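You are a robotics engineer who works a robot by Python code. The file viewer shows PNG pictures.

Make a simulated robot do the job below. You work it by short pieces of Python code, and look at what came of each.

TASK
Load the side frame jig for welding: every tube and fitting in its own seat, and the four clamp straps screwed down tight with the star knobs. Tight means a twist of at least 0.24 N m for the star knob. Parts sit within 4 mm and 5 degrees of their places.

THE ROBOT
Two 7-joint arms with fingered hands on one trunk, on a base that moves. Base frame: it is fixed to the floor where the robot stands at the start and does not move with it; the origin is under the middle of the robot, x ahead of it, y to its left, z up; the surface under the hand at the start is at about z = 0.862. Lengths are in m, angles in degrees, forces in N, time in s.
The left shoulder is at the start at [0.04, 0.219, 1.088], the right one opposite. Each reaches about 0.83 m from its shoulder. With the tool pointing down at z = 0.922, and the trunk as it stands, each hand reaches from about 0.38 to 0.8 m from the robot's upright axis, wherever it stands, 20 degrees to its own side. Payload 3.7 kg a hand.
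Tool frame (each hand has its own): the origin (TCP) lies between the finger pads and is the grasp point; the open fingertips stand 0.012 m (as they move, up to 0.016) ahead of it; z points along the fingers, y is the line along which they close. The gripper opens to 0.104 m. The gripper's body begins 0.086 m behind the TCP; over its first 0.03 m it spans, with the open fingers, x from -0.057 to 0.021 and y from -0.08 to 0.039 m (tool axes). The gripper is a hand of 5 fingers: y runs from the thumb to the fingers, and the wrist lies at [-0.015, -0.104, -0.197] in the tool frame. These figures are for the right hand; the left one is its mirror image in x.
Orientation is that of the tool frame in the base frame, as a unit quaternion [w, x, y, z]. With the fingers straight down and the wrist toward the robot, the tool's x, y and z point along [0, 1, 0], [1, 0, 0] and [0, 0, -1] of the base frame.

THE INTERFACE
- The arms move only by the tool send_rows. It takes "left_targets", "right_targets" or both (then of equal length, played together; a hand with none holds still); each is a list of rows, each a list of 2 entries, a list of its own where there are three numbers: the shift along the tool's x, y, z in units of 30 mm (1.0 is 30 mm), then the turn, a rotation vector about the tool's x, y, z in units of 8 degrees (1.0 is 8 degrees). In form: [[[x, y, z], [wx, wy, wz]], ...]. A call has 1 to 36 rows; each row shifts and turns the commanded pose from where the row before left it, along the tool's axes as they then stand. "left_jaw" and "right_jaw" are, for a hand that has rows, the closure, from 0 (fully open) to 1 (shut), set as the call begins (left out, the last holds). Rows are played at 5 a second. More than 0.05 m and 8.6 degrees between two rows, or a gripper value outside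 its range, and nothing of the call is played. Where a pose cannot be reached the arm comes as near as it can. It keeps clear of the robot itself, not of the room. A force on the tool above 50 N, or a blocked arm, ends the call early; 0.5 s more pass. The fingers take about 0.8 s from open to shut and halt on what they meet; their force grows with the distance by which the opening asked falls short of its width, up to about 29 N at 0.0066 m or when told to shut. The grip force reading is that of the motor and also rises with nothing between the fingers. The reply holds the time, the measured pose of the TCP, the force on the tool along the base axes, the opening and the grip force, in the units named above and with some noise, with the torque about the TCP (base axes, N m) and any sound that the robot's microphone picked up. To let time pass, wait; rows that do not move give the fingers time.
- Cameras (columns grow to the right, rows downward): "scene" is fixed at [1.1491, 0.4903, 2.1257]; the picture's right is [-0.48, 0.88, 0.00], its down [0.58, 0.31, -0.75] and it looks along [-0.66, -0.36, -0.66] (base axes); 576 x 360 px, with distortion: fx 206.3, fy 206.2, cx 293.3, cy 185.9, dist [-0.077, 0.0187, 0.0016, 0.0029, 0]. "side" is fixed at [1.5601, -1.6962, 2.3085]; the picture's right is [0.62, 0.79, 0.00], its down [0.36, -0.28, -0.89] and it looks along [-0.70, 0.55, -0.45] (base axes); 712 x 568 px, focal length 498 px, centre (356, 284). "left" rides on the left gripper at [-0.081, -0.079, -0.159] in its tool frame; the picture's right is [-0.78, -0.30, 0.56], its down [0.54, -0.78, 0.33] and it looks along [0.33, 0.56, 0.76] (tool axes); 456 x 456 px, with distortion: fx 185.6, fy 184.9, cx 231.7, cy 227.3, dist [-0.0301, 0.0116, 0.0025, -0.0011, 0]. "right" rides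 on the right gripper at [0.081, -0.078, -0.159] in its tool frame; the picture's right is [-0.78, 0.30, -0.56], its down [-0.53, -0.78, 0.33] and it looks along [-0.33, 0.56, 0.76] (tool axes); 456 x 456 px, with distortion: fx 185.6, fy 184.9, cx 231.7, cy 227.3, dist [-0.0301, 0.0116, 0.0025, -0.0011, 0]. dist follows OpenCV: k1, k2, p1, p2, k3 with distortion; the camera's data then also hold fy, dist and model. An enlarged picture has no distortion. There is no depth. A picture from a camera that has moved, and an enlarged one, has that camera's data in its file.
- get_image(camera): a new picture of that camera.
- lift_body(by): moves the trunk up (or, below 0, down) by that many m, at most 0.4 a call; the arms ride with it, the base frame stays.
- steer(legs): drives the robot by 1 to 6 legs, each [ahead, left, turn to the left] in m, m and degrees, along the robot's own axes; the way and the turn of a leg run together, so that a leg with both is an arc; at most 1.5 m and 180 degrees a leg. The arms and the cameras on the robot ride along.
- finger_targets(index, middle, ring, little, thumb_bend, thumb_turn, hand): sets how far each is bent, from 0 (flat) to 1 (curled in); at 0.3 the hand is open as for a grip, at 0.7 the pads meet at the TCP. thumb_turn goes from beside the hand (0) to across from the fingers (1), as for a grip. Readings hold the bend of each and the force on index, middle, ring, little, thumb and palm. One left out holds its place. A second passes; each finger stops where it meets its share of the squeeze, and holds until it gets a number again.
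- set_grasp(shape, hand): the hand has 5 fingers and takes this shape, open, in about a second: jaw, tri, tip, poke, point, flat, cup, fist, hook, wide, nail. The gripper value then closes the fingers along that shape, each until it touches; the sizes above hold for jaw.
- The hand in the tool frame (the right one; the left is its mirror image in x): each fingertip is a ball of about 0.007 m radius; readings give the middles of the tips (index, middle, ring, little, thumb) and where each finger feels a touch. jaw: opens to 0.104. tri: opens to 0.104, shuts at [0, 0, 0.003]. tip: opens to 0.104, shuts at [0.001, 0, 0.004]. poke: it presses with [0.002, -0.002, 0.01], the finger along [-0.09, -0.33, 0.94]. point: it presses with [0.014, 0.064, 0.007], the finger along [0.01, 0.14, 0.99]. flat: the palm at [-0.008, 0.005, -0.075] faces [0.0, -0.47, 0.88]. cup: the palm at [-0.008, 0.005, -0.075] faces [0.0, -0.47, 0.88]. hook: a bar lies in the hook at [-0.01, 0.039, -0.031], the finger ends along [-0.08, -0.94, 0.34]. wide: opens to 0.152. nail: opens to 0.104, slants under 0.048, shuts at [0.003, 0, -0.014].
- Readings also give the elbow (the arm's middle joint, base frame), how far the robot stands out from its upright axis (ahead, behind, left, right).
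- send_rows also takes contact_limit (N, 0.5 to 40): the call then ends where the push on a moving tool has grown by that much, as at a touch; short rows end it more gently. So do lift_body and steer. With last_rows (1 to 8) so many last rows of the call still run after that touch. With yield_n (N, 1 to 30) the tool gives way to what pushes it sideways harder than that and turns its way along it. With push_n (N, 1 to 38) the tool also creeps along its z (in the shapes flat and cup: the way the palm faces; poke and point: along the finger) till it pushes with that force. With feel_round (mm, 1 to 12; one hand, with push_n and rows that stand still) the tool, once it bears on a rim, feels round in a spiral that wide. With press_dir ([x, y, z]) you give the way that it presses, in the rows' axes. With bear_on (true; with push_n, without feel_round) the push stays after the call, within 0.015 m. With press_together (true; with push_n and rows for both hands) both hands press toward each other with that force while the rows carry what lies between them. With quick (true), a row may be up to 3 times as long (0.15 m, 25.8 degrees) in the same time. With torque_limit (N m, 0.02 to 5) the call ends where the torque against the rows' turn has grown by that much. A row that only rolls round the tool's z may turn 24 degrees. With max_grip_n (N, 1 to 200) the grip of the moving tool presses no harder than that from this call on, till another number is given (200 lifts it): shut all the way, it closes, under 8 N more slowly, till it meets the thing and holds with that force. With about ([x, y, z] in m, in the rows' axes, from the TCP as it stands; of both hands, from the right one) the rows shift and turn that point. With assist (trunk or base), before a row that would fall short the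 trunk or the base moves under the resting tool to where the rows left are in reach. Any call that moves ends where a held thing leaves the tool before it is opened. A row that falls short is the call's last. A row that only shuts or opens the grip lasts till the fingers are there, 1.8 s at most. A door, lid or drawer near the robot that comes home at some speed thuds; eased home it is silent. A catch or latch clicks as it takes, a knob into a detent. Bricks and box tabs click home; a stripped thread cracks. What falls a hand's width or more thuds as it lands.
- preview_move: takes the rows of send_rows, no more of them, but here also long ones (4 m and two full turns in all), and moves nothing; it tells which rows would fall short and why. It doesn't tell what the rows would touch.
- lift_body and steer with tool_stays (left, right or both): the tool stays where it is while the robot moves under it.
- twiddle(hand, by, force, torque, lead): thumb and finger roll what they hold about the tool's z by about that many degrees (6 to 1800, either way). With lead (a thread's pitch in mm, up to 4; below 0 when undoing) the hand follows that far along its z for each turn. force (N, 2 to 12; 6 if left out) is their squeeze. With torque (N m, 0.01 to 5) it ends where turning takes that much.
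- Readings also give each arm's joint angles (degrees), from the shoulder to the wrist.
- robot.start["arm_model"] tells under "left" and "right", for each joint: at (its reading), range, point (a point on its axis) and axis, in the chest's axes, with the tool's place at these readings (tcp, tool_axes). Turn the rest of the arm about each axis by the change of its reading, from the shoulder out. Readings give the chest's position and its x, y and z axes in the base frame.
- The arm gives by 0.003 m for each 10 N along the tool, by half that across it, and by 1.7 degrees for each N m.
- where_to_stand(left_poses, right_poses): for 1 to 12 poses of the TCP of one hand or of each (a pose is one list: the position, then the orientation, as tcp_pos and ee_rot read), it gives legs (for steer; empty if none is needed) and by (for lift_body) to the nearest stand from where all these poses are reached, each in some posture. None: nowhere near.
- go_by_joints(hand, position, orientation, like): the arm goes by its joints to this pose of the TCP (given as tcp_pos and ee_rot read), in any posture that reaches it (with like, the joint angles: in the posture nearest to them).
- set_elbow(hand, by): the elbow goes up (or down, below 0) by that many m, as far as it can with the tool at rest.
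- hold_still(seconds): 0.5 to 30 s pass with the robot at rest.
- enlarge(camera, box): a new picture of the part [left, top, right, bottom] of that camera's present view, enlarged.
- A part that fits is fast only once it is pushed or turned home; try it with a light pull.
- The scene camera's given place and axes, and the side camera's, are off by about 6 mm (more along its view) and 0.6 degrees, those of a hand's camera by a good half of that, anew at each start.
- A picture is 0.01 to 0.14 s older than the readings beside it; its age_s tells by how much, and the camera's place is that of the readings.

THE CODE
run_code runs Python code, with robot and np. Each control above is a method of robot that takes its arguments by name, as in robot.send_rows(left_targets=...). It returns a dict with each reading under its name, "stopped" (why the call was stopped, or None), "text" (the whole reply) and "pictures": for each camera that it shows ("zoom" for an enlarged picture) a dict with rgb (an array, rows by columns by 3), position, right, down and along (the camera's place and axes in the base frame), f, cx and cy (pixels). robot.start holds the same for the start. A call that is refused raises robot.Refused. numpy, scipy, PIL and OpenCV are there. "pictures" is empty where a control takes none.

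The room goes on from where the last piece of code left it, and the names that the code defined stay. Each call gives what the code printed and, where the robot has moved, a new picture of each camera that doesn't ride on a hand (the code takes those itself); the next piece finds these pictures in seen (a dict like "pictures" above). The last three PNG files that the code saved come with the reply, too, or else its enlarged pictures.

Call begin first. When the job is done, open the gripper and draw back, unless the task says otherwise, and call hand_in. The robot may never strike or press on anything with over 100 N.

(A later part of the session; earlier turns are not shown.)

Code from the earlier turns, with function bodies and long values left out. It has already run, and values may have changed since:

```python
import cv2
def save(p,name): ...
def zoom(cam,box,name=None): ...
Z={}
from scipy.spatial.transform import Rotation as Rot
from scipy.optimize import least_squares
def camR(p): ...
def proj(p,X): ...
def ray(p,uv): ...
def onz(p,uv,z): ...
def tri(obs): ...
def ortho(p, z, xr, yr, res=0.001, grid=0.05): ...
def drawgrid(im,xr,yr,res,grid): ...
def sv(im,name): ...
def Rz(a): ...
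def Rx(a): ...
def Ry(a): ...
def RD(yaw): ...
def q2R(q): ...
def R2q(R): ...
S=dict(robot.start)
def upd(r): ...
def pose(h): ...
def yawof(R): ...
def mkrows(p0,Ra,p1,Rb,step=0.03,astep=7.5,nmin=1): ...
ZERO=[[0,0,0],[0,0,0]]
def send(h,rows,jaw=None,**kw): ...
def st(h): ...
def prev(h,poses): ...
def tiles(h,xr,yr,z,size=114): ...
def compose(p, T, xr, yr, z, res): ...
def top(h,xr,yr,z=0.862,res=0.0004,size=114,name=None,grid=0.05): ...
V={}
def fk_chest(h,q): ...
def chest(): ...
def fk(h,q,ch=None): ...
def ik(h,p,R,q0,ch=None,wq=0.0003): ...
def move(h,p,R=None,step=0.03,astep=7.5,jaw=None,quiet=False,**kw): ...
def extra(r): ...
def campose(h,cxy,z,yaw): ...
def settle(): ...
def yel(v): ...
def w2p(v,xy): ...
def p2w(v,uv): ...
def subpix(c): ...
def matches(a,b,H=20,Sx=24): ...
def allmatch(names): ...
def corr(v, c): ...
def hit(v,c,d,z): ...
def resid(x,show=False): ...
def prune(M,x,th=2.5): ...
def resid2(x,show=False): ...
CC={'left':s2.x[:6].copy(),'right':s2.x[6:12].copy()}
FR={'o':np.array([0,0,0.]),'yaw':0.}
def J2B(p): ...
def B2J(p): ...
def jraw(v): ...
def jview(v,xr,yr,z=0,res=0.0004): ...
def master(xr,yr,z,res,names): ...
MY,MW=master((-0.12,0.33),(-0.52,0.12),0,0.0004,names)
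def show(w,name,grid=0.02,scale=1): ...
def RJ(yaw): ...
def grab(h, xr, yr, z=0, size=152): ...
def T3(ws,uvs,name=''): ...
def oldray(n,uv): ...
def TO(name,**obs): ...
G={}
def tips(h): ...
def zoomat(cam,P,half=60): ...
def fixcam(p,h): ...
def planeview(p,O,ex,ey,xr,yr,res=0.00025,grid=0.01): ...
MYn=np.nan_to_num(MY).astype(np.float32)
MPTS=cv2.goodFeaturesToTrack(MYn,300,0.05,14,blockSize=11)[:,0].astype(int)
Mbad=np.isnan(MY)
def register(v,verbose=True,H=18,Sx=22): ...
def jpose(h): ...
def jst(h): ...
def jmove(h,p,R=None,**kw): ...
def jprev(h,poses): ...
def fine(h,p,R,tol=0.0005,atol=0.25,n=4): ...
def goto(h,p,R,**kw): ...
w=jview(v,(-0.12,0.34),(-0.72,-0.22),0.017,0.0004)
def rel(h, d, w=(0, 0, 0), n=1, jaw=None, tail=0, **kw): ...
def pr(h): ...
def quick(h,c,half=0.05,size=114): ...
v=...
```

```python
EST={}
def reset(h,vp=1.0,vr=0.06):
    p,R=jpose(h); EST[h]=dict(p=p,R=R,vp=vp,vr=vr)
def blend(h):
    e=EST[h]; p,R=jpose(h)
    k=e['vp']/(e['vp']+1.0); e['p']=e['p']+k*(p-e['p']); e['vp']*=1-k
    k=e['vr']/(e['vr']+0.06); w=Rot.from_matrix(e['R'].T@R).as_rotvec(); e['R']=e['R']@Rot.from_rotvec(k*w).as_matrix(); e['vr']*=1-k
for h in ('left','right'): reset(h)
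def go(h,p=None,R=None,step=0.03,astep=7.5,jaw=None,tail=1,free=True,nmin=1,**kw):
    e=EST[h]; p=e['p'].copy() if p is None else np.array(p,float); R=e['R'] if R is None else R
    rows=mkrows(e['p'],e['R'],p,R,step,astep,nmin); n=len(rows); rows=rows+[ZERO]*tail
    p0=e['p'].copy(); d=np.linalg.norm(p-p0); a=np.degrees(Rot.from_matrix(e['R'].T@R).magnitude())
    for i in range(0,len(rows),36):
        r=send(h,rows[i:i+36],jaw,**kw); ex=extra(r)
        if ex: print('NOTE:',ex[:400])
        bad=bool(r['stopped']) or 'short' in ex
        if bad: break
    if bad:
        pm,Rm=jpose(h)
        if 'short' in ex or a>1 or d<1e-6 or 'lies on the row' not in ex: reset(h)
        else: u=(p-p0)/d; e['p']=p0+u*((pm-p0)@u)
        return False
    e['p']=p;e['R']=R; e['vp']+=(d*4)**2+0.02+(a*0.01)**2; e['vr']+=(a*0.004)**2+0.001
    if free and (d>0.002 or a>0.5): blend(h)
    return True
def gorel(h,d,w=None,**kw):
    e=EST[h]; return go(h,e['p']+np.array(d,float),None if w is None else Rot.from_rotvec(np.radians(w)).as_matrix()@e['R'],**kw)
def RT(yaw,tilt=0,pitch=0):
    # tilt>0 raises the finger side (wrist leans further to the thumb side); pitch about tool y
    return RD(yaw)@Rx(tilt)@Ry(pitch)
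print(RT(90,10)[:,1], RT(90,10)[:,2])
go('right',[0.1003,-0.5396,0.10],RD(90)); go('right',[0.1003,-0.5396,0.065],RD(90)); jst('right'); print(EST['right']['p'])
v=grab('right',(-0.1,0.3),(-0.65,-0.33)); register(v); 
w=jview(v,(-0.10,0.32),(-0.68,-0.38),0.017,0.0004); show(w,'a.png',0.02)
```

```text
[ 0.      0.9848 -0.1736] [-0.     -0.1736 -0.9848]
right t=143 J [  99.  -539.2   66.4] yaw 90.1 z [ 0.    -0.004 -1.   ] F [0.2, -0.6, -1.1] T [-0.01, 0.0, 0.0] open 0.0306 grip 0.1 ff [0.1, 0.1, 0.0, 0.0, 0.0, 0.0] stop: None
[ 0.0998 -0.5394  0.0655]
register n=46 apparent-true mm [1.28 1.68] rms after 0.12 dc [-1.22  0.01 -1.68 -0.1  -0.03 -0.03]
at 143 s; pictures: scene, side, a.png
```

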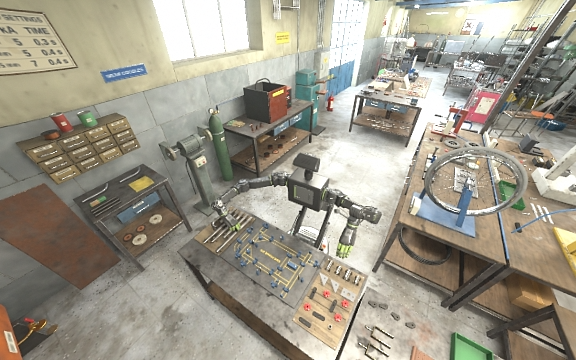

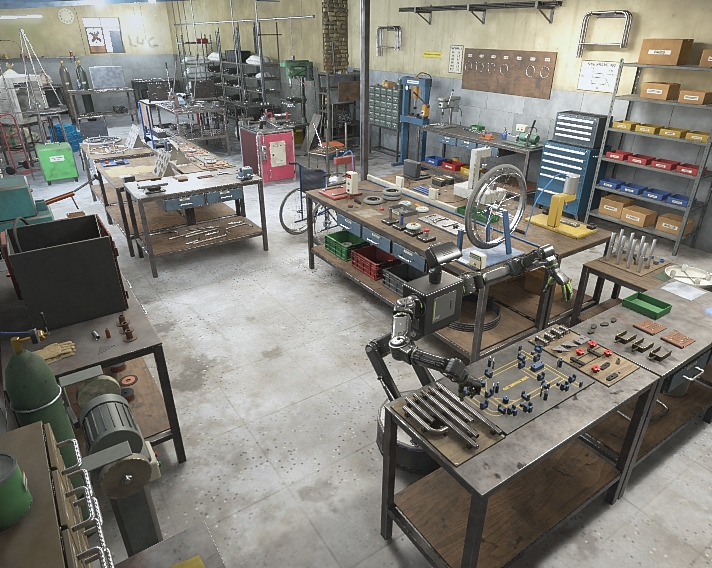

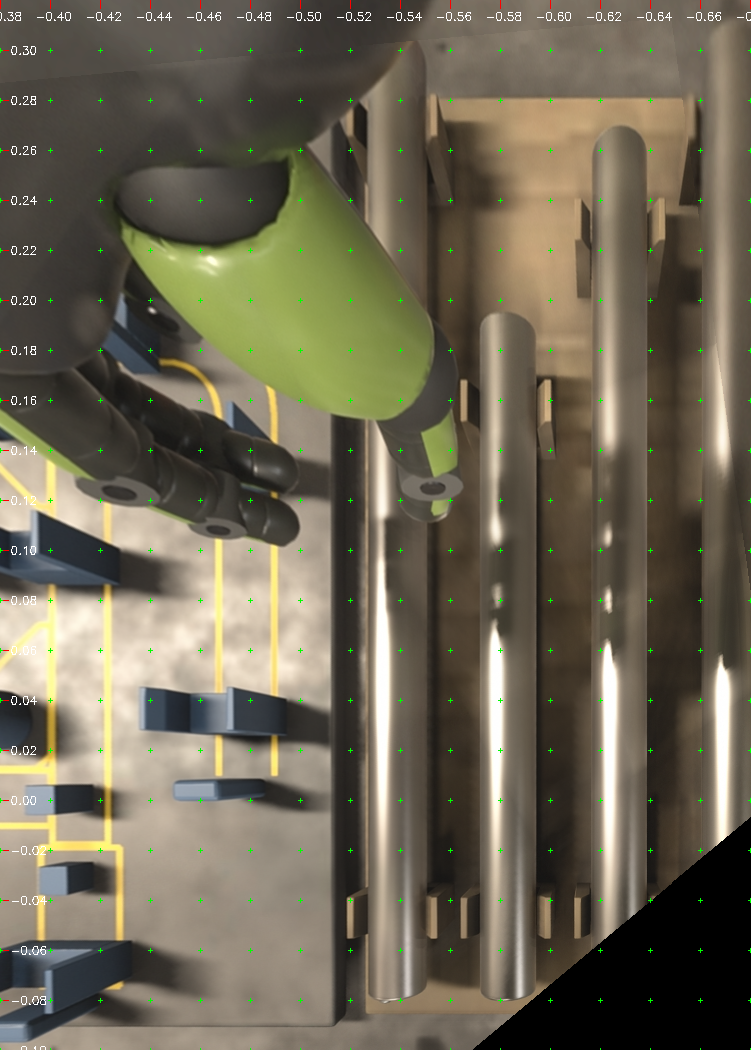

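```python
import inspect
def getmatch(v,H=18,Sx=22):
    w=jview(v,MW['xr'],MW['yr'],0,0.0004); y,b=yel(w); D=[];Pm=[]
    for u,v_ in MPTS:
        K=H+Sx
        if min(u,v_)<K or u+K>=y.shape[1] or v_+K>=y.shape[0]: continue
        if y[v_-K:v_+K+1,u-K:u+K+1].max()<0.5: continue
        if Mbad[v_-H//2:v_+H//2+1,u-H//2:u+H//2+1].any(): continue
        c=cv2.matchTemplate(y[v_-K:v_+K+1,u-K:u+K+1],MYn[v_-H:v_+H+1,u-H:u+H+1],cv2.TM_CCOEFF_NORMED)
        s_,m,_=subpix(c)
        if s_ is None or m<0.9: continue
        q=np.array([u,v_])+s_-Sx; qi=np.round(q).astype(int)
        if np.linalg.norm(q-[u,v_])>1.5: continue
        if b[qi[1]-H//2:qi[1]+H//2+1,qi[0]-H//2:qi[0]+H//2+1].any(): continue
        D.append(w['Rcam']@ray(w,q)); Pm.append(p2w(MW,(u,v_)))
    return np.array(D),np.array(Pm)
V['r8']=v
def refit(nms,apply=False):
    for n in nms:
        if 'DP' not in V[n]: V[n]['DP']=getmatch(V[n])
    o0=FR['o'].copy();y0=FR['yaw']
    def f(x):
        C={'left':x[:6],'right':x[6:12]}; o=o0+x[12:15]*1e-3; Rf=Rz(y0+x[15]); Dc=x[16:].reshape(-1,6); out=[]
        for i,n in enumerate(nms):
            v=V[n]; D,Pm=v['DP']; c,Rw=corr(v,C[v['hand']]+Dc[i]); c=(c-o)@Rf; Dd=D@(Rf.T@Rw).T
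            out.append((((c+Dd*(-c[2]/Dd[:,2])[:,None])[:,:2]-Pm)*1e3).ravel()/0.25)
        return np.r_[np.concatenate(out),x[[0,1,2,6,7,8]]/2.5,x[[3,4,5,9,10,11]]/0.3,x[14]/0.8,(Dc[:,:3]/0.7).ravel(),(Dc[:,3:]/0.07).ravel()]
    x0=np.r_[CC['left'],CC['right'],np.zeros(4),np.concatenate([V[n]['dc'] for n in nms])]
    s=least_squares(f,x0); print('L',s.x[:6],'R',s.x[6:12],'frame',s.x[12:16])
    for i,n in enumerate(nms): print(n,len(V[n]['DP'][0]),(V[n]['Rcam'].T@s.x[16+6*i:19+6*i]).round(2),s.x[19+6*i:22+6*i].round(2))
    if apply:
        CC['left']=s.x[:6].copy();CC['right']=s.x[6:12].copy();FR['o']=o0+s.x[12:15]*1e-3;FR['yaw']=y0+s.x[15]
        for i,n in enumerate(nms): V[n]['dc']=s.x[16+6*i:22+6*i].copy()
    return s
print(CC)
CALN=['j1','j2','l2','l4','l5','r2','r4','r5','t1','t3','r6','r7','r8']
s3=refit(CALN)
```

```text
{'left': array([-0.73  , -0.588 ,  0.4932, -0.0051, -0.0863, -0.3123]), 'right': array([-0.5204, -2.0799, -3.2983,  0.0121, -0.1799,  0.1993])}
L [-1.0461  0.0012  0.8233 -0.0642 -0.1147 -0.3974] R [-0.9666 -2.5431 -3.4242  0.0556 -0.2442  0.1318] frame [-0.4366  0.6038 -0.3029  0.1079]
j1 79 [-0.62 -0.22 -0.17] [-0.04 -0.01  0.05]
j2 28 [ 0.46 -0.21 -0.21] [0.07 0.   0.04]
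l2 78 [-0.66  0.31  0.11] [ 0.03 -0.02 -0.01]
l4 76 [0.38 0.82 0.37] [-0.08 -0.02 -0.03]
l5 44 [ 0.09 -0.29 -0.28] [-0.02  0.03 -0.01]
r2 88 [ 0.18  1.   -0.71] [ 0.01  0.04 -0.06]
r4 75 [ 0.03 -0.52  1.11] [-0.03 -0.   -0.03]
r5 38 [ 0.27  0.29 -1.01] [ 0.02 -0.02  0.02]
t1 36 [ 0.84 -0.46 -0.43] [ 0.05  0.04 -0.06]
t3 34 [-0.57 -0.32  0.61] [0.03 0.04 0.06]
r6 78 [ 0.08 -0.03 -0.59] [ 0.   -0.1   0.07]
r7 73 [-0.32  0.45  1.19] [ 0.03  0.01 -0.01]
r8 34 [-0.15 -0.81  0.22] [-0.07 -0.01 -0.03]
at 143 s; pictures: none, as the robot has not moved
```

```python
s3=refit(CALN,True)
for h in ('left','right'): reset(h,0.5)
def RT(yaw,tilt=0,pitch=0): return RD(yaw)@Rx(-tilt)@Ry(pitch)
def meanF(h,t=1.0):
    r=upd(robot.hold_still(seconds=t)); return np.array(r[h+'_mean force'])
print('F0',meanF('right'))
go('right',[0.1003,-0.5392,0.045],RD(90),step=0.01)
ok=go('right',[0.1003,-0.5392,0.019],RD(90),step=0.004,contact_limit=4); jst('right')
if ok:
    go('right',jaw=1,tail=2,max_grip_n=200); jst('right'); print(tips('right'))
```

```text
L [-1.0461  0.0012  0.8233 -0.0642 -0.1147 -0.3974] R [-0.9666 -2.5431 -3.4242  0.0556 -0.2442  0.1318] frame [-0.4366  0.6038 -0.3029  0.1079]
j1 79 [-0.62 -0.22 -0.17] [-0.04 -0.01  0.05]
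j2 28 [ 0.46 -0.21 -0.21] [0.07 0.   0.04]
l2 78 [-0.66  0.31  0.11] [ 0.03 -0.02 -0.01]
l4 76 [0.38 0.82 0.37] [-0.08 -0.02 -0.03]
l5 44 [ 0.09 -0.29 -0.28] [-0.02  0.03 -0.01]
r2 88 [ 0.18  1.   -0.71] [ 0.01  0.04 -0.06]
r4 75 [ 0.03 -0.52  1.11] [-0.03 -0.   -0.03]
r5 38 [ 0.27  0.29 -1.01] [ 0.02 -0.02  0.02]
t1 36 [ 0.84 -0.46 -0.43] [ 0.05  0.04 -0.06]
t3 34 [-0.57 -0.32  0.61] [0.03 0.04 0.06]
r6 78 [ 0.08 -0.03 -0.59] [ 0.   -0.1   0.07]
r7 73 [-0.32  0.45  1.19] [ 0.03  0.01 -0.01]
r8 34 [-0.15 -0.81  0.22] [-0.07 -0.01 -0.03]
F0 [ 0.28  0.   -0.01]
right t=147 J [ 101.8 -538.6   17.5] yaw 90.0 z [ 0.004  0.    -1.   ] F [-0.1, 1.6, 0.7] T [-0.02, 0.0, -0.01] open 0.0331 grip 0.0 ff [0.0, 0.0, 0.0, 0.0, 1.3, 0.0] stop: None
right t=149 J [ 100.3 -539.5   17.8] yaw 89.9 z [ 0.002  0.    -1.   ] F [0.5, -1.6, -0.7] T [-0.03, 0.02, -0.04] open 0.0137 grip 29.2 ff [11.3, 13.3, 0.0, 0.0, 26.1, 0.1] stop: None
[[8.3, 13.4, 3.6], [-5.7, 14.0, 3.5], [-25.0, -5.6, -65.5], [-37.7, -6.3, -69.8], [1.1, -13.6, 1.9]]
at 149 s; pictures: scene, side
```

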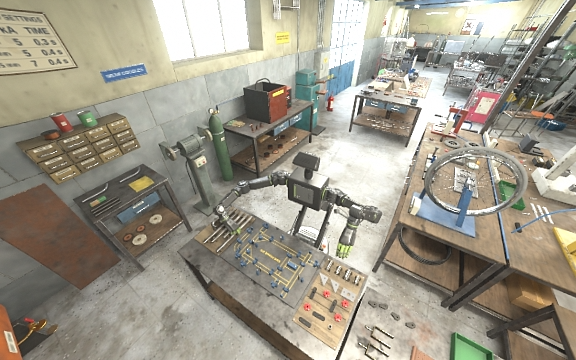

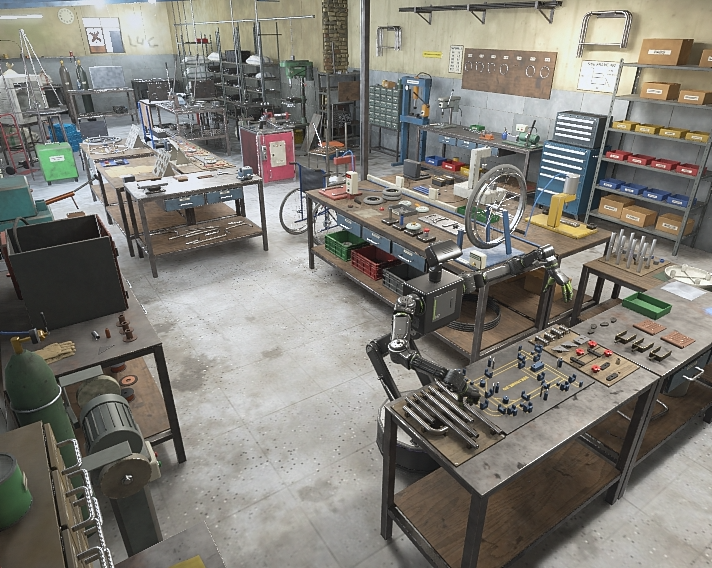

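```python
print(settle()['text'])
P,R=pose('right')
a=zoomat('right',P,45); b=zoomat('side',P,40)
sv(a['rgb'],'a.png'); sv(b['rgb'],'b.png')
```

```text
clock: 149.6
left_tcp_pos: [0.4499, 0.4166, 1.1216]
left_ee_rot: [-0.003, 0.707, 0.707, 0.002]
left_wrist_force: [1.1, 0.8, 0.7]
left_mean force: [0.34, 0.21, 0.07]
left_torque: [0.0, 0.02, 0.03]
left_opening: 0.1038
left_grip_force: 0.0
left_shape: jaw
left_bend: [0.3, 0.3, 0.3, 0.3, 0.3, 0.97]
left_finger forces: [0.0, 0.0, 0.0, 0.1, 0.1, 0.0]
left_fingertips: [[-0.0059, 0.0583, 0.0031], [0.0108, 0.0595, 0.0038], [0.0282, 0.0603, -0.0003], [0.0428, 0.0565, -0.0193], [0.0002, -0.0593, 0.0021]]
left_joint angles: [112.2, 74.4, -71.6, 96.8, 86.2, -94.8, 21.4]
left_elbow: [0.1344, 0.5214, 1.1353]
right_tcp_pos: [0.5447, -0.3227, 0.8785]
right_ee_rot: [0.001, 0.032, 0.999, 0.001]
right_wrist_force: [-0.4, -1.2, -0.6]
right_mean force: [-0.24, -1.49, -0.24]
right_torque: [0.01, 0.03, -0.06]
right_opening: 0.0137
right_grip_force: 29.2
right_shape: tri
right_bend: [0.65, 0.65, 1.0, 1.0, 0.64, 1.0]
right_finger forces: [10.9, 12.7, 0.0, 0.0, 25.4, 0.0]
right_fingertips: [[0.0083, 0.0134, 0.0036], [-0.0057, 0.014, 0.0035], [-0.0252, -0.0059, -0.0655], [-0.0362, -0.0056, -0.0709], [0.0011, -0.0136, 0.0019]]
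right_touch: [[0.0094, 0.0098, 0.0018], [-0.0059, 0.0102, 0.0011], -, -, [0.0011, -0.0092, 0.0019]]
right_joint angles: [80.0, 49.4, -72.8, 58.4, 115.7, -86.8, -78.3]
right_elbow: [0.2609, -0.4453, 1.0567]
trunk travel left (down, up): [-0.325, 0.146]
robot x, y, heading: [-0.0007, 0.0011, 0.2]
stands out: [0.609, 0.386, 0.584, 0.517]
chest position: [0.0018, 0.0001, 1.0878]
chest axes: [[1.0, 0.0, -0.0019], [0.0, 1.0, 0.0001], [0.0019, -0.0001, 1.0]]
at 150 s; pictures: scene, side, a.png, b.png
```

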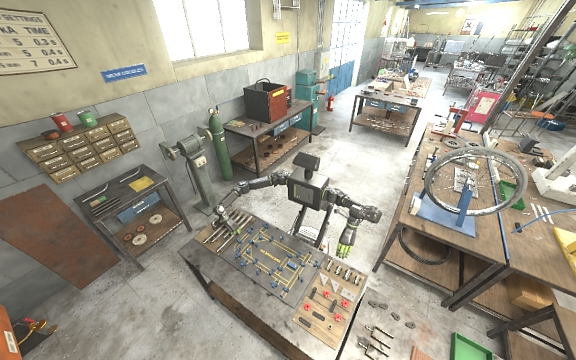

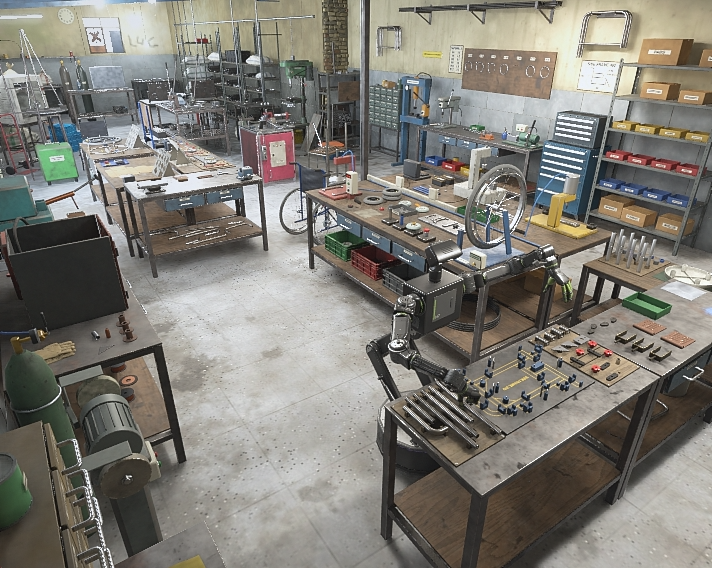

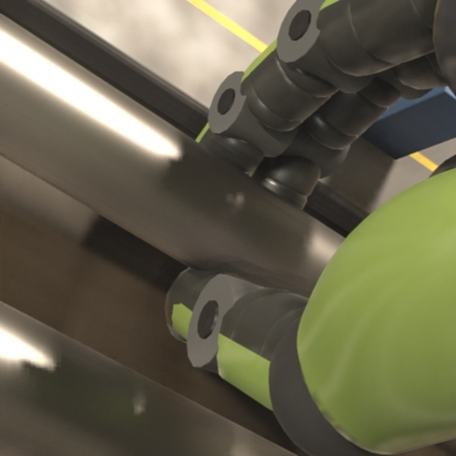

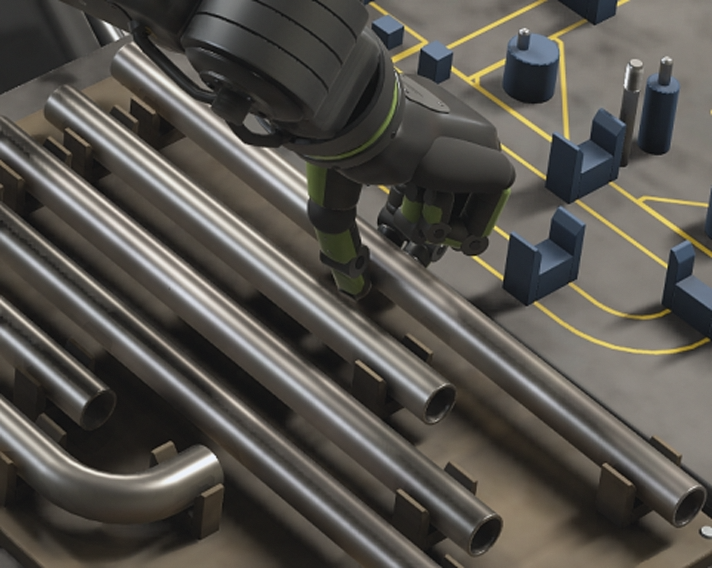

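```python
gorel('right',[0,0,0.025],step=0.005,free=False); print(meanF('right')); jst('right'); print(S['right_touch'])
gorel('right',[0,0,0.07],step=0.015); print(meanF('right')); jst('right'); print(S['right_touch'])
P,R=pose('right'); b=zoomat('side',P,60); sv(b['rgb'],'b.png')
sv(robot.get_image(camera='right')['pictures']['right']['rgb'],'a.png')
```

```text
[ 0.1   0.3  -2.63]
right t=152 J [ 101.2 -539.1   45. ] yaw 89.9 z [ 0.002  0.    -1.   ] F [0.3, 0.5, -3.2] T [-0.01, 0.03, 0.03] open 0.0058 grip 28.5 ff [5.6, 5.2, 0.0, 0.0, 8.4, 0.1] stop: None
[[0.009, 0.0177, -0.0232], [-0.0105, 0.015, -0.0148], None, None, [0.001, -0.0025, -0.0215]]
[-0.13  0.03 -2.67]
right t=156 J [  99.9 -538.6  115.2] yaw 89.9 z [ 0.  0. -1.] F [-1.2, 0.2, -2.5] T [-0.02, 0.0, -0.02] open 0.0015 grip 28.7 ff [4.4, 11.9, 9.1, 0.0, 14.3, 0.1] stop: None
[[0.0089, 0.0181, -0.0435], [-0.0108, 0.0122, -0.0152], [-0.0253, 0.0069, -0.036], None, [-0.0025, -0.0015, -0.0259]]
at 156 s; pictures: scene, side, b.png, a.png
```

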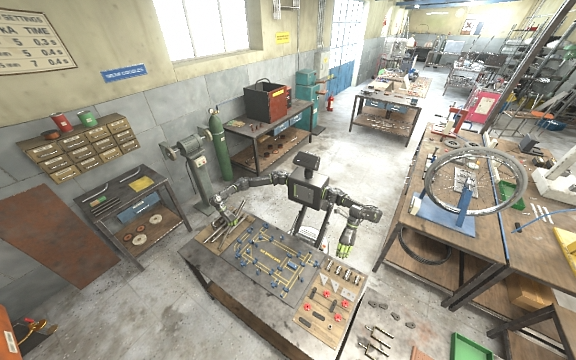

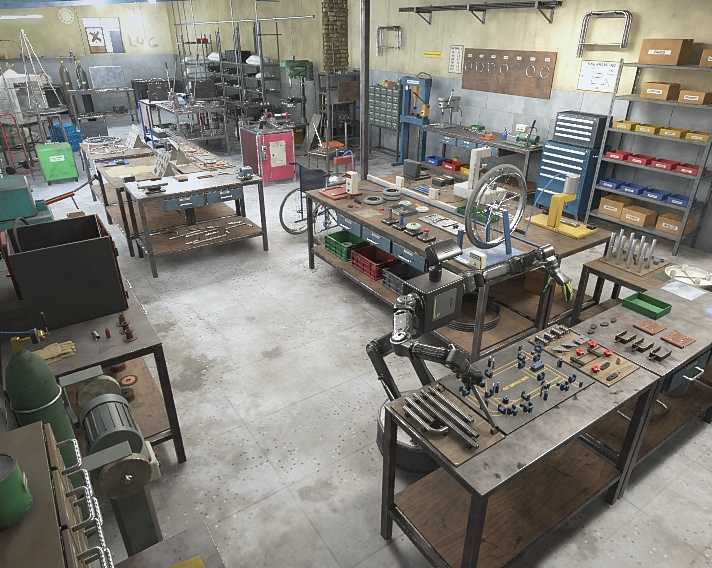

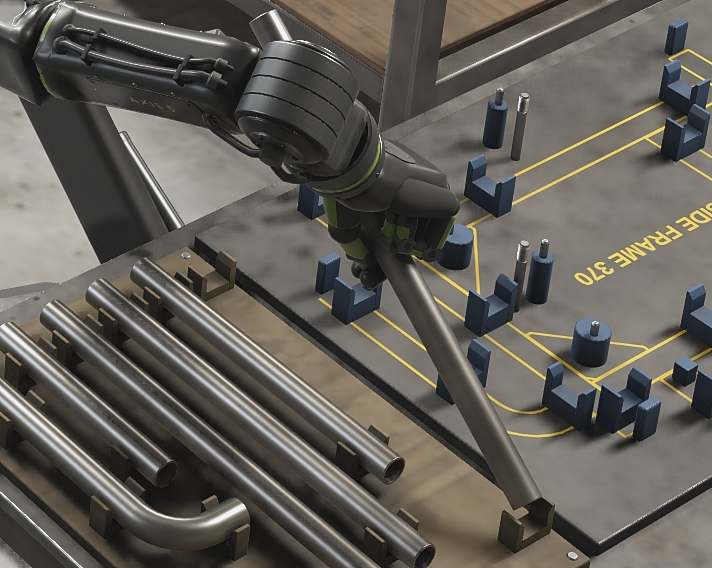

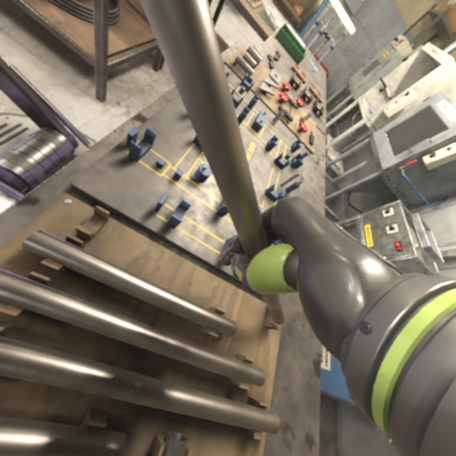

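```python
def jcam(p,h=None,c=None):
    Rm=camR(p); v=dict(position=np.array(p['position']),Rcam=Rm); o,Rw=corr(v,CC[h] if c is None else c)
    o=B2J(o);Rw=Rz(FR['yaw']).T@Rw
    return dict(p,position=o,right=Rw[:,0],down=Rw[:,1],along=Rw[:,2])
cl={'studT':(449,275),'heelT':(468,295),'studL':(521,148),'heelL':(537,146),'studR':(226,264),'heelR':(243,262),'pinGT':(281,325),'pinGB':(170,247),'pinP1':(444,162),'pinP2':(411,178)}
def f(c):
    q=jcam(Z['d_jig'],c=c); return np.r_[np.concatenate([proj(q,G[k])-cl[k] for k in cl]),c[:3]/6,c[3:]/0.6]
s=least_squares(f,np.zeros(6)); CC['side']=s.x; print(s.x,s.fun[:20].round(1))
q=jcam(Z['d_jig'],'side'); print('studB',onz(q,np.array((226.,149)),0.061),'heelB',onz(q,np.array((209.,145)),0.0525))
def plane(q,a,b):
    n=np.cross(ray(q,np.array(a,float)),ray(q,np.array(b,float))); n/=np.linalg.norm(n); return n,n@q['position']
def rayplane(q,uv,pl):
    d=ray(q,np.array(uv,float)); return q['position']+d*(pl[1]-pl[0]@q['position'])/(pl[0]@d)
qr=jcam(robot.get_image(camera='right')['pictures']['right'],'right'); qs=jcam(b,'side')
pl_=plane(qr,(180,0),(274,305))
A=rayplane(qs,(266,20),pl_);B_=rayplane(qs,(527,503),pl_); print(A,B_,np.linalg.norm(A-B_),np.degrees(np.arcsin((A-B_)[2]/np.linalg.norm(A-B_))))
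print(jprev('right',[([0.1,-0.539,0.115],RT(90,0,-35)),([0.1,-0.539,0.0],RT(90,0,-35))]))
```

```text
[ 1.6442 -1.2235  1.2313 -0.5004 -0.2955 -0.3574] [-0.4 -0.7 -0.2 -0.6  2.1 -0.7 -1.3  0.4  1.  -0.1 -0.1  0.1  0.6  0.4 -0.7 -0.4  0.  -0.1 -0.9  1.6]
studB [-0.0276 -0.2276  0.061 ] heelB [-0.0498 -0.227   0.0525]
[-0.0247 -0.532   0.2506] [ 0.2635 -0.5378  0.0241] 0.36669182588179805 38.16273105766794
every row is in reach
at 156 s; pictures: scene, side
```

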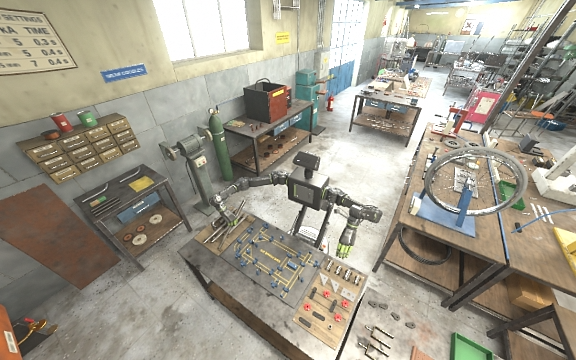

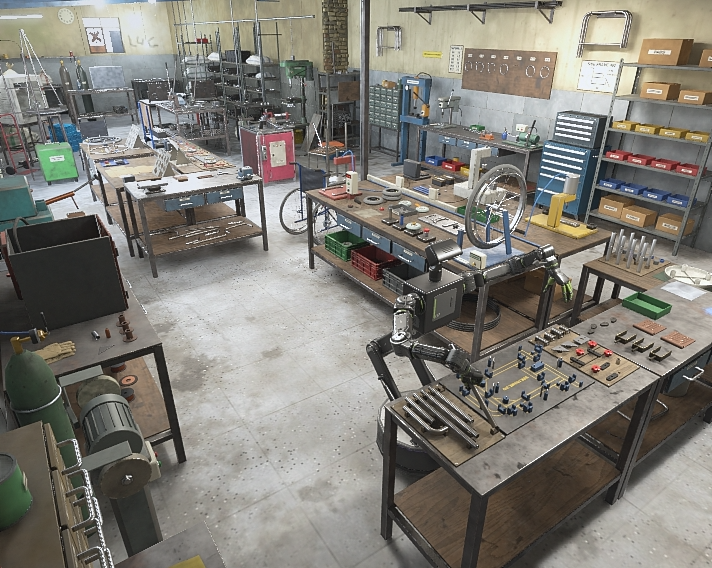

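```python
go('right',None,RT(90,0,-38),astep=3); print(meanF('right')); jst('right'); print(S['right_touch'],tips('right'))
P,R=pose('right'); b=zoomat('side',P,60); sv(b['rgb'],'b.png')
a=robot.get_image(camera='right')['pictures']['right']; sv(a['rgb'],'a.png')
```

```text
[ 0.3   0.   -2.68]
right t=160 J [ 100.7 -540.6  113.6] yaw 89.7 z [ 0.618 -0.003 -0.786] F [-0.6, 0.4, -3.7] T [-0.01, -0.05, 0.02] open 0.0005 grip 29.3 ff [6.4, 7.6, 4.5, 0.0, 13.3, 0.0] stop: None
[[0.0121, 0.0175, -0.0451], [-0.0109, 0.0127, -0.0162], [-0.025, 0.0047, -0.0378], None, [-0.0002, -0.0001, -0.0285]] [[10.1, 1.9, 1.7], [-10.4, -4.6, -4.0], [-24.6, -4.1, -65.1], [-36.9, -6.2, -70.7], [2.2, 9.1, -4.4]]
at 160 s; pictures: scene, side, b.png, a.png
```

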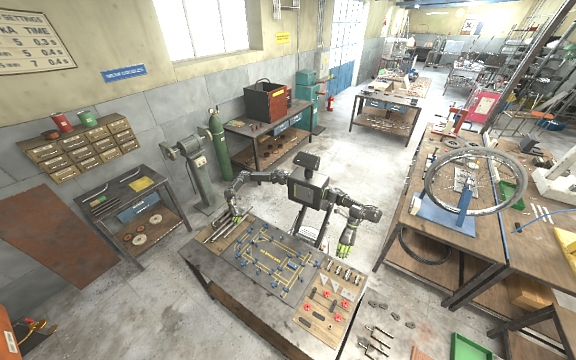

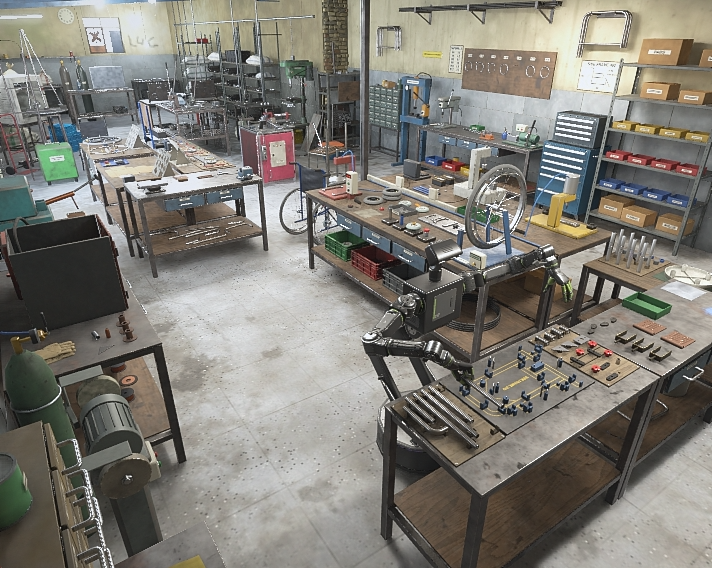

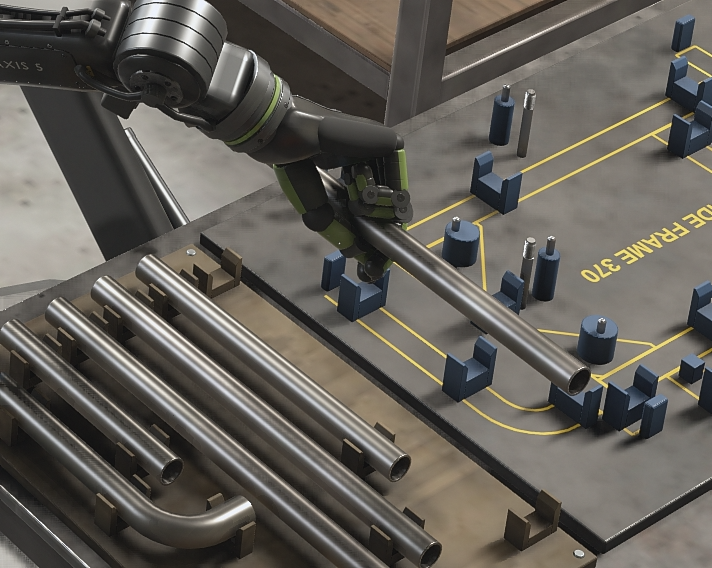

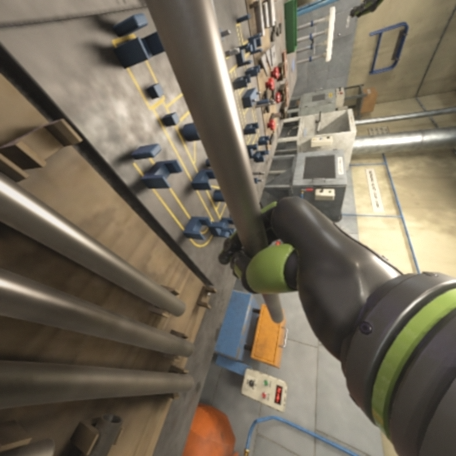

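```python
print(jprev('left',[([0.08,-0.2,0.20],RD(-50))]))
go('left',[0.08,-0.2,0.20],RD(-50)); jst('left')
vl=grab('left',(-0.12,0.34),(-0.70,-0.2),0.0); register(vl)
wl=jview(vl,(-0.12,0.34),(-0.64,-0.44),0.143,0.0004)
vr=grab('right',(-0.12,0.34),(-0.58,-0.48),0.143)
wr=jview(vr,(-0.12,0.34),(-0.64,-0.44),0.143,0.0004)
def side2(ws,name,grid=0.02):
    L=[]
    for w in ws:
        im=w['rgb'].copy(); drawgrid(im,w['xr'],w['yr'],w['res'],grid); L.append(im)
    sv(np.hstack(L),name)
side2([wl,wr],'a.png'); print(wl['position'],wr['position'])
```

```text
every row is in reach
left t=164 J [  79.2 -198.5  200.1] yaw -50.0 z [-0.002 -0.001 -1.   ] F [-0.2, 0.6, 0.8] T [-0.03, -0.02, -0.05] open 0.1038 grip 0.1 ff [0.1, 0.0, 0.0, 0.1, 0.1, 0.1] stop: None
register n=81 apparent-true mm [ 0.35 -0.82] rms after 0.05 dc [ 0.74  0.68 -0.69 -0.   -0.1   0.05]
[-0.0324 -0.1907  0.3601] [-0.0664 -0.6176  0.1872]
at 164 s; pictures: scene, side, a.png
```

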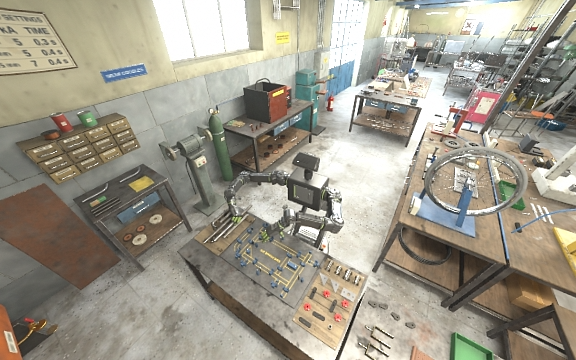

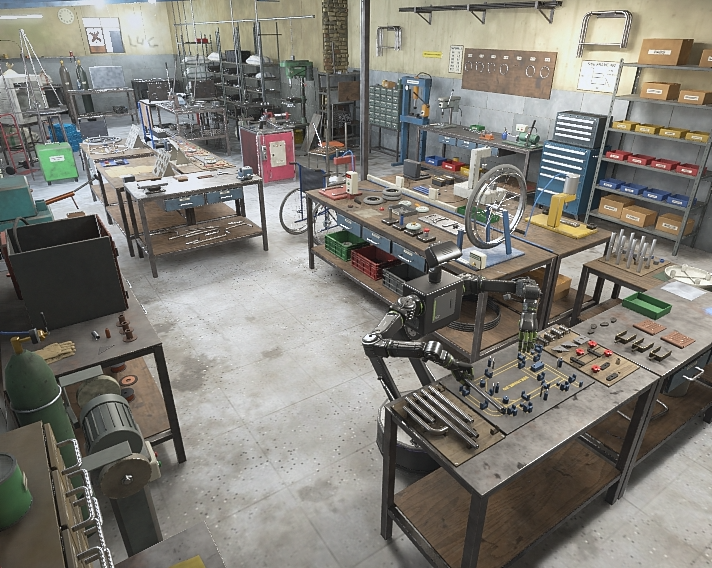

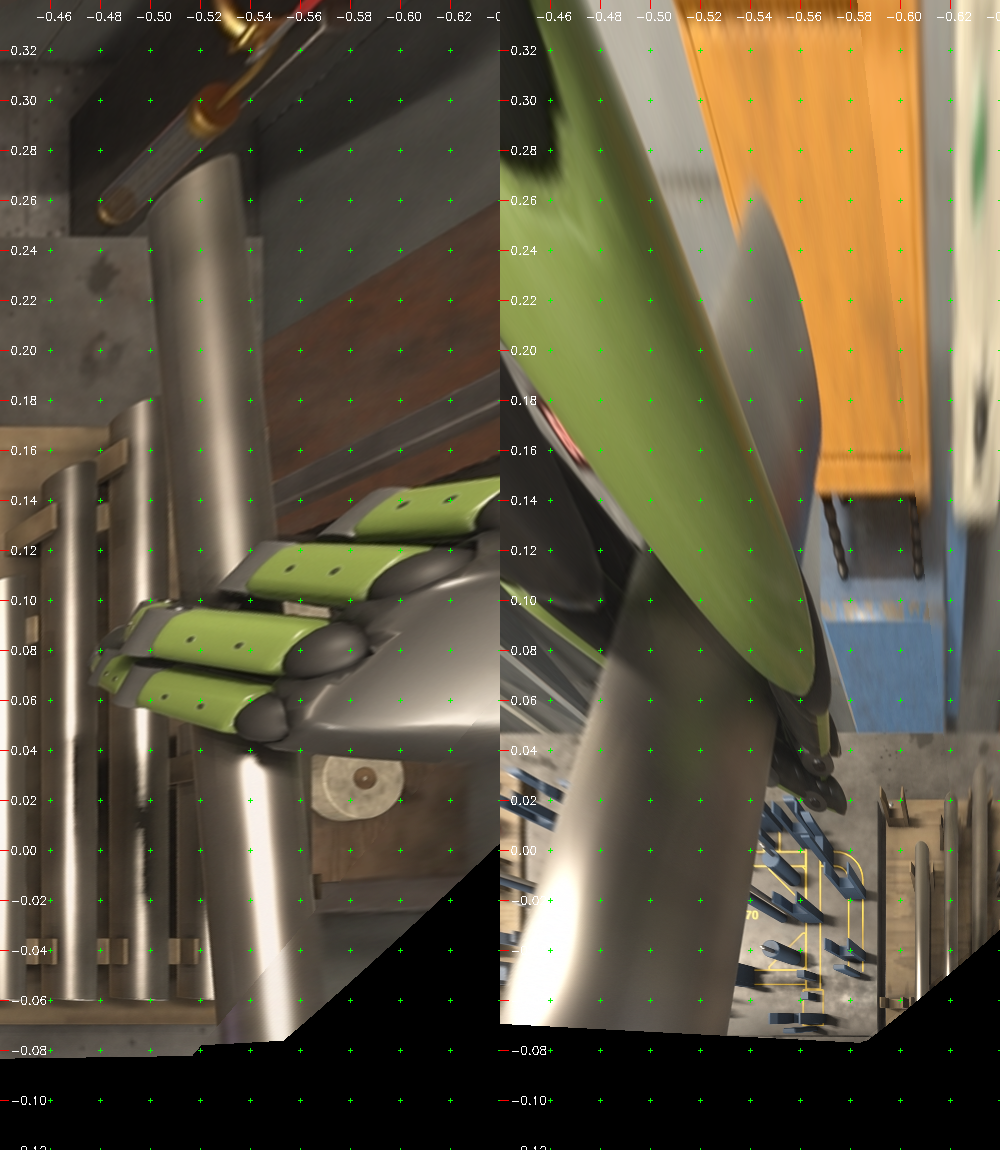

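```python
def fit_cyl(cl,r,P0,d0):
    d0=np.array(d0,float);d0/=np.linalg.norm(d0); e1=np.cross(d0,[0,0,1.]);e1/=np.linalg.norm(e1);e2=np.cross(e1,d0)
    rays=[(w['position'],ray(w,np.array(uv,float))) for w,uvs in cl for uv in uvs]
    def ax(x):
        d=d0+x[2]*e1+x[3]*e2; return np.array(P0)+x[0]*e1+x[1]*e2,d/np.linalg.norm(d)
    def f(x):
        P,d=ax(x); out=[]
        for o,k in rays:
            n=np.cross(d,k);n/=np.linalg.norm(n); out.append((abs((o-P)@n)-r)*1e3)
        return np.array(out)
    s=least_squares(f,np.zeros(4),x_scale=[1e-3,1e-3,1e-2,1e-2]); P,d=ax(s.x)
    print('axis P',(P*1e3).round(1),'d',d.round(4),'res',s.fun.round(1)); return P,d
def along(w,uv,P,d):
    # position along the axis nearest to the ray
    o=w['position'];k=ray(w,np.array(uv,float)); t=np.linalg.lstsq(np.c_[d,-k],o-P,rcond=None)[0]; return P+d*t[0]
Pt,dt=fit_cyl([(wl,[(149,210),(168,500),(214,1000),(238,160),(272,480),(312,870)]),(wr,[(140,560),(90,700),(10,935),(318,440),(276,720),(228,1030)])],0.011,[0.1,-0.535,0.143],[1,0,0])
print(along(wl,(193,185),Pt,dt),along(jcam(b,'side'),(579,379),Pt,dt)); print(np.degrees(dt[1:]))
```

```text
axis P [ 100.  -532.5  142.5] d [ 0.9974 -0.0199 -0.0692] res [-0.8  0.6 -0.1 -0.5 -0.1  0.1 -0.5  0.   0.5 -0.2  0.1  0.1]
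[ 0.2836 -0.5362  0.1298] [ 0.276  -0.5361  0.1303]
[-1.1428 -3.9629]
at 164 s; pictures: none, as the robot has not moved
```

```python
def align(a,b):
    a=np.array(a,float)/np.linalg.norm(a);b=np.array(b,float)/np.linalg.norm(b); c=np.cross(a,b); s=np.linalg.norm(c)
    return np.eye(3) if s<1e-9 else Rot.from_rotvec(c/s*np.arctan2(s,a@b)).as_matrix()
Pc=Pt+dt*(-0.005); e=EST['right']; D=Rx(-10)@align(dt,[1,0,0]); off=D@(e['p']-Pc); Rn=D@e['R']; print(off)
go('right',np.array([0.110,-0.5392,0.11])+off,Rn,step=0.01,astep=3)
go('right',np.array([0.110,-0.5392,0.06])+off,Rn,step=0.01); jst('right')
ok=go('right',np.array([0.110,-0.5392,0.018])+off,Rn,step=0.003,contact_limit=2.5); jst('right'); print(meanF('right'), jpose('right')[0]-off)
P,R=pose('right'); b=zoomat('side',P,60); sv(b['rgb'],'b.png')
a=zoomat('left',P,90); sv(a['rgb'],'a.png')
```

```text
[ 0.0077 -0.0116 -0.027 ]
right t=167 J [ 116.4 -552.    32.3] yaw 94.8 z [ 0.671 -0.12  -0.731] F [0.6, -0.1, -2.5] T [-0.04, -0.01, 0.02] open 0.0 grip 28.6 ff [4.0, 0.0, 10.0, 0.1, 12.5, 0.0] stop: None
NOTE: stopped in row 8 (right hand): the force on the tool changed by as much as was asked; the commanded pose now lies on the row's line, as far along as the tool got
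right t=169 J [ 119.4 -549.6   15.2] yaw 94.8 z [ 0.668 -0.119 -0.734] F [-0.2, 1.1, -0.9] T [-0.02, -0.02, 0.01] open 0.0 grip 28.8 ff [4.2, 0.0, 6.1, 0.1, 11.6, 0.0] stop: stopped in row 8 (right hand): the force on the tool changed by as much as was asked; the commanded pose now lies on the row's line, as far along as the tool got
[ 0.16  0.76 -1.32] [ 0.1119 -0.5382  0.0422]
at 170 s; pictures: scene, side, b.png, a.png
```

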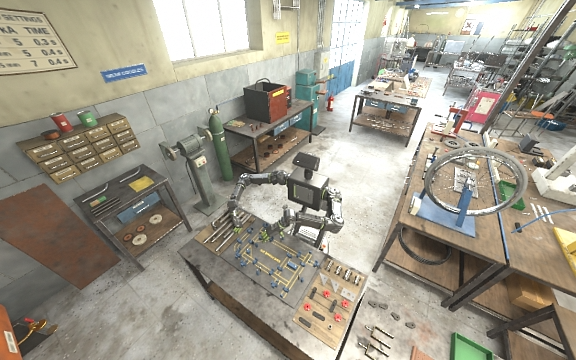

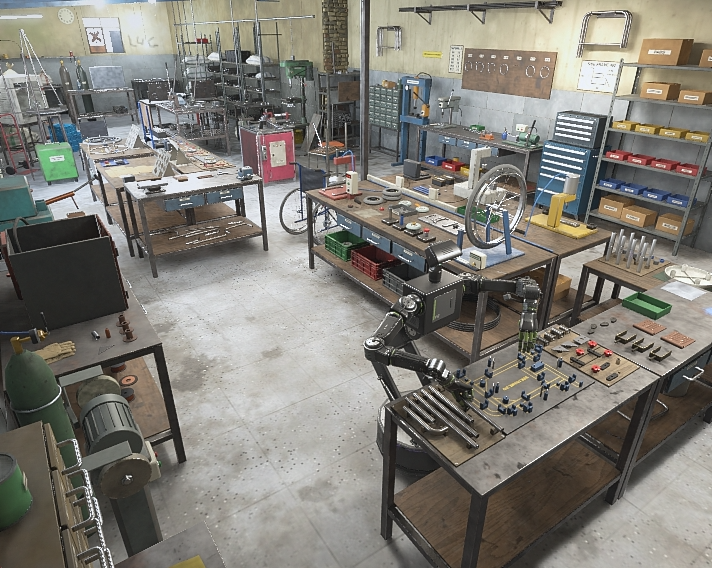

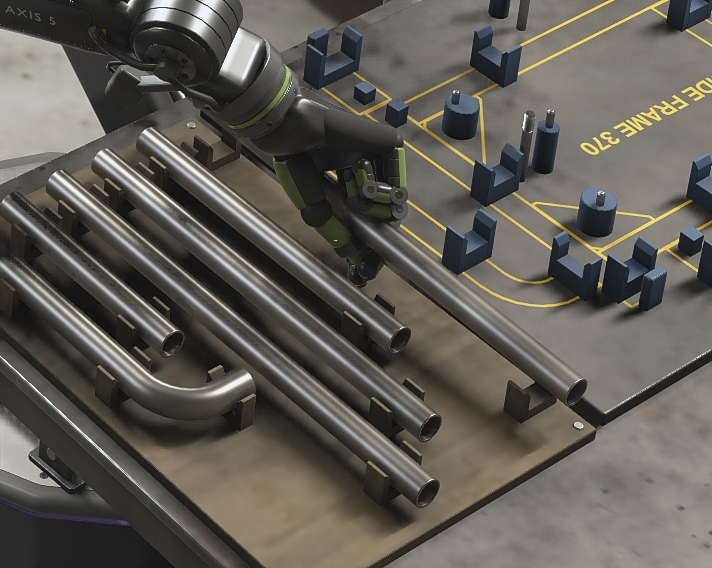

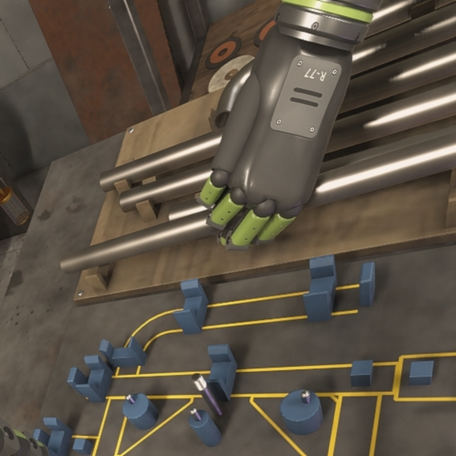

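```python
print(S['right_touch'],tips('right'))
vl=grab('left',(-0.12,0.34),(-0.70,-0.3),0.0); register(vl)
wl=jview(vl,(-0.12,0.34),(-0.64,-0.44),0.04,0.0004)
vr=grab('right',(-0.12,0.34),(-0.58,-0.48),0.04)
wr=jview(vr,(-0.12,0.34),(-0.64,-0.44),0.04,0.0004)
qs=jcam(b,'side'); ws=compose(qs,[],(-0.12,0.34),(-0.64,-0.44),0.04,0.0004)
side2([wl,wr,ws],'a.png'); print(wl['position'],wr['position'])
```

```text
[[0.0112, 0.0182, -0.0488], None, [-0.0246, 0.0063, -0.0369], None, [-0.0014, -0.0008, -0.0296]] [[8.9, 1.9, 1.6], [-10.3, -5.4, -3.2], [-24.6, -4.1, -65.1], [-36.9, -6.2, -70.7], [1.9, 10.8, -4.8]]
register n=43 apparent-true mm [ 0.44 -0.8 ] rms after 0.05 dc [ 0.89  0.83 -0.71  0.02 -0.11  0.03]
[-0.0325 -0.1906  0.3601] [-0.0511 -0.6183  0.0915]
at 170 s; pictures: a.png
```

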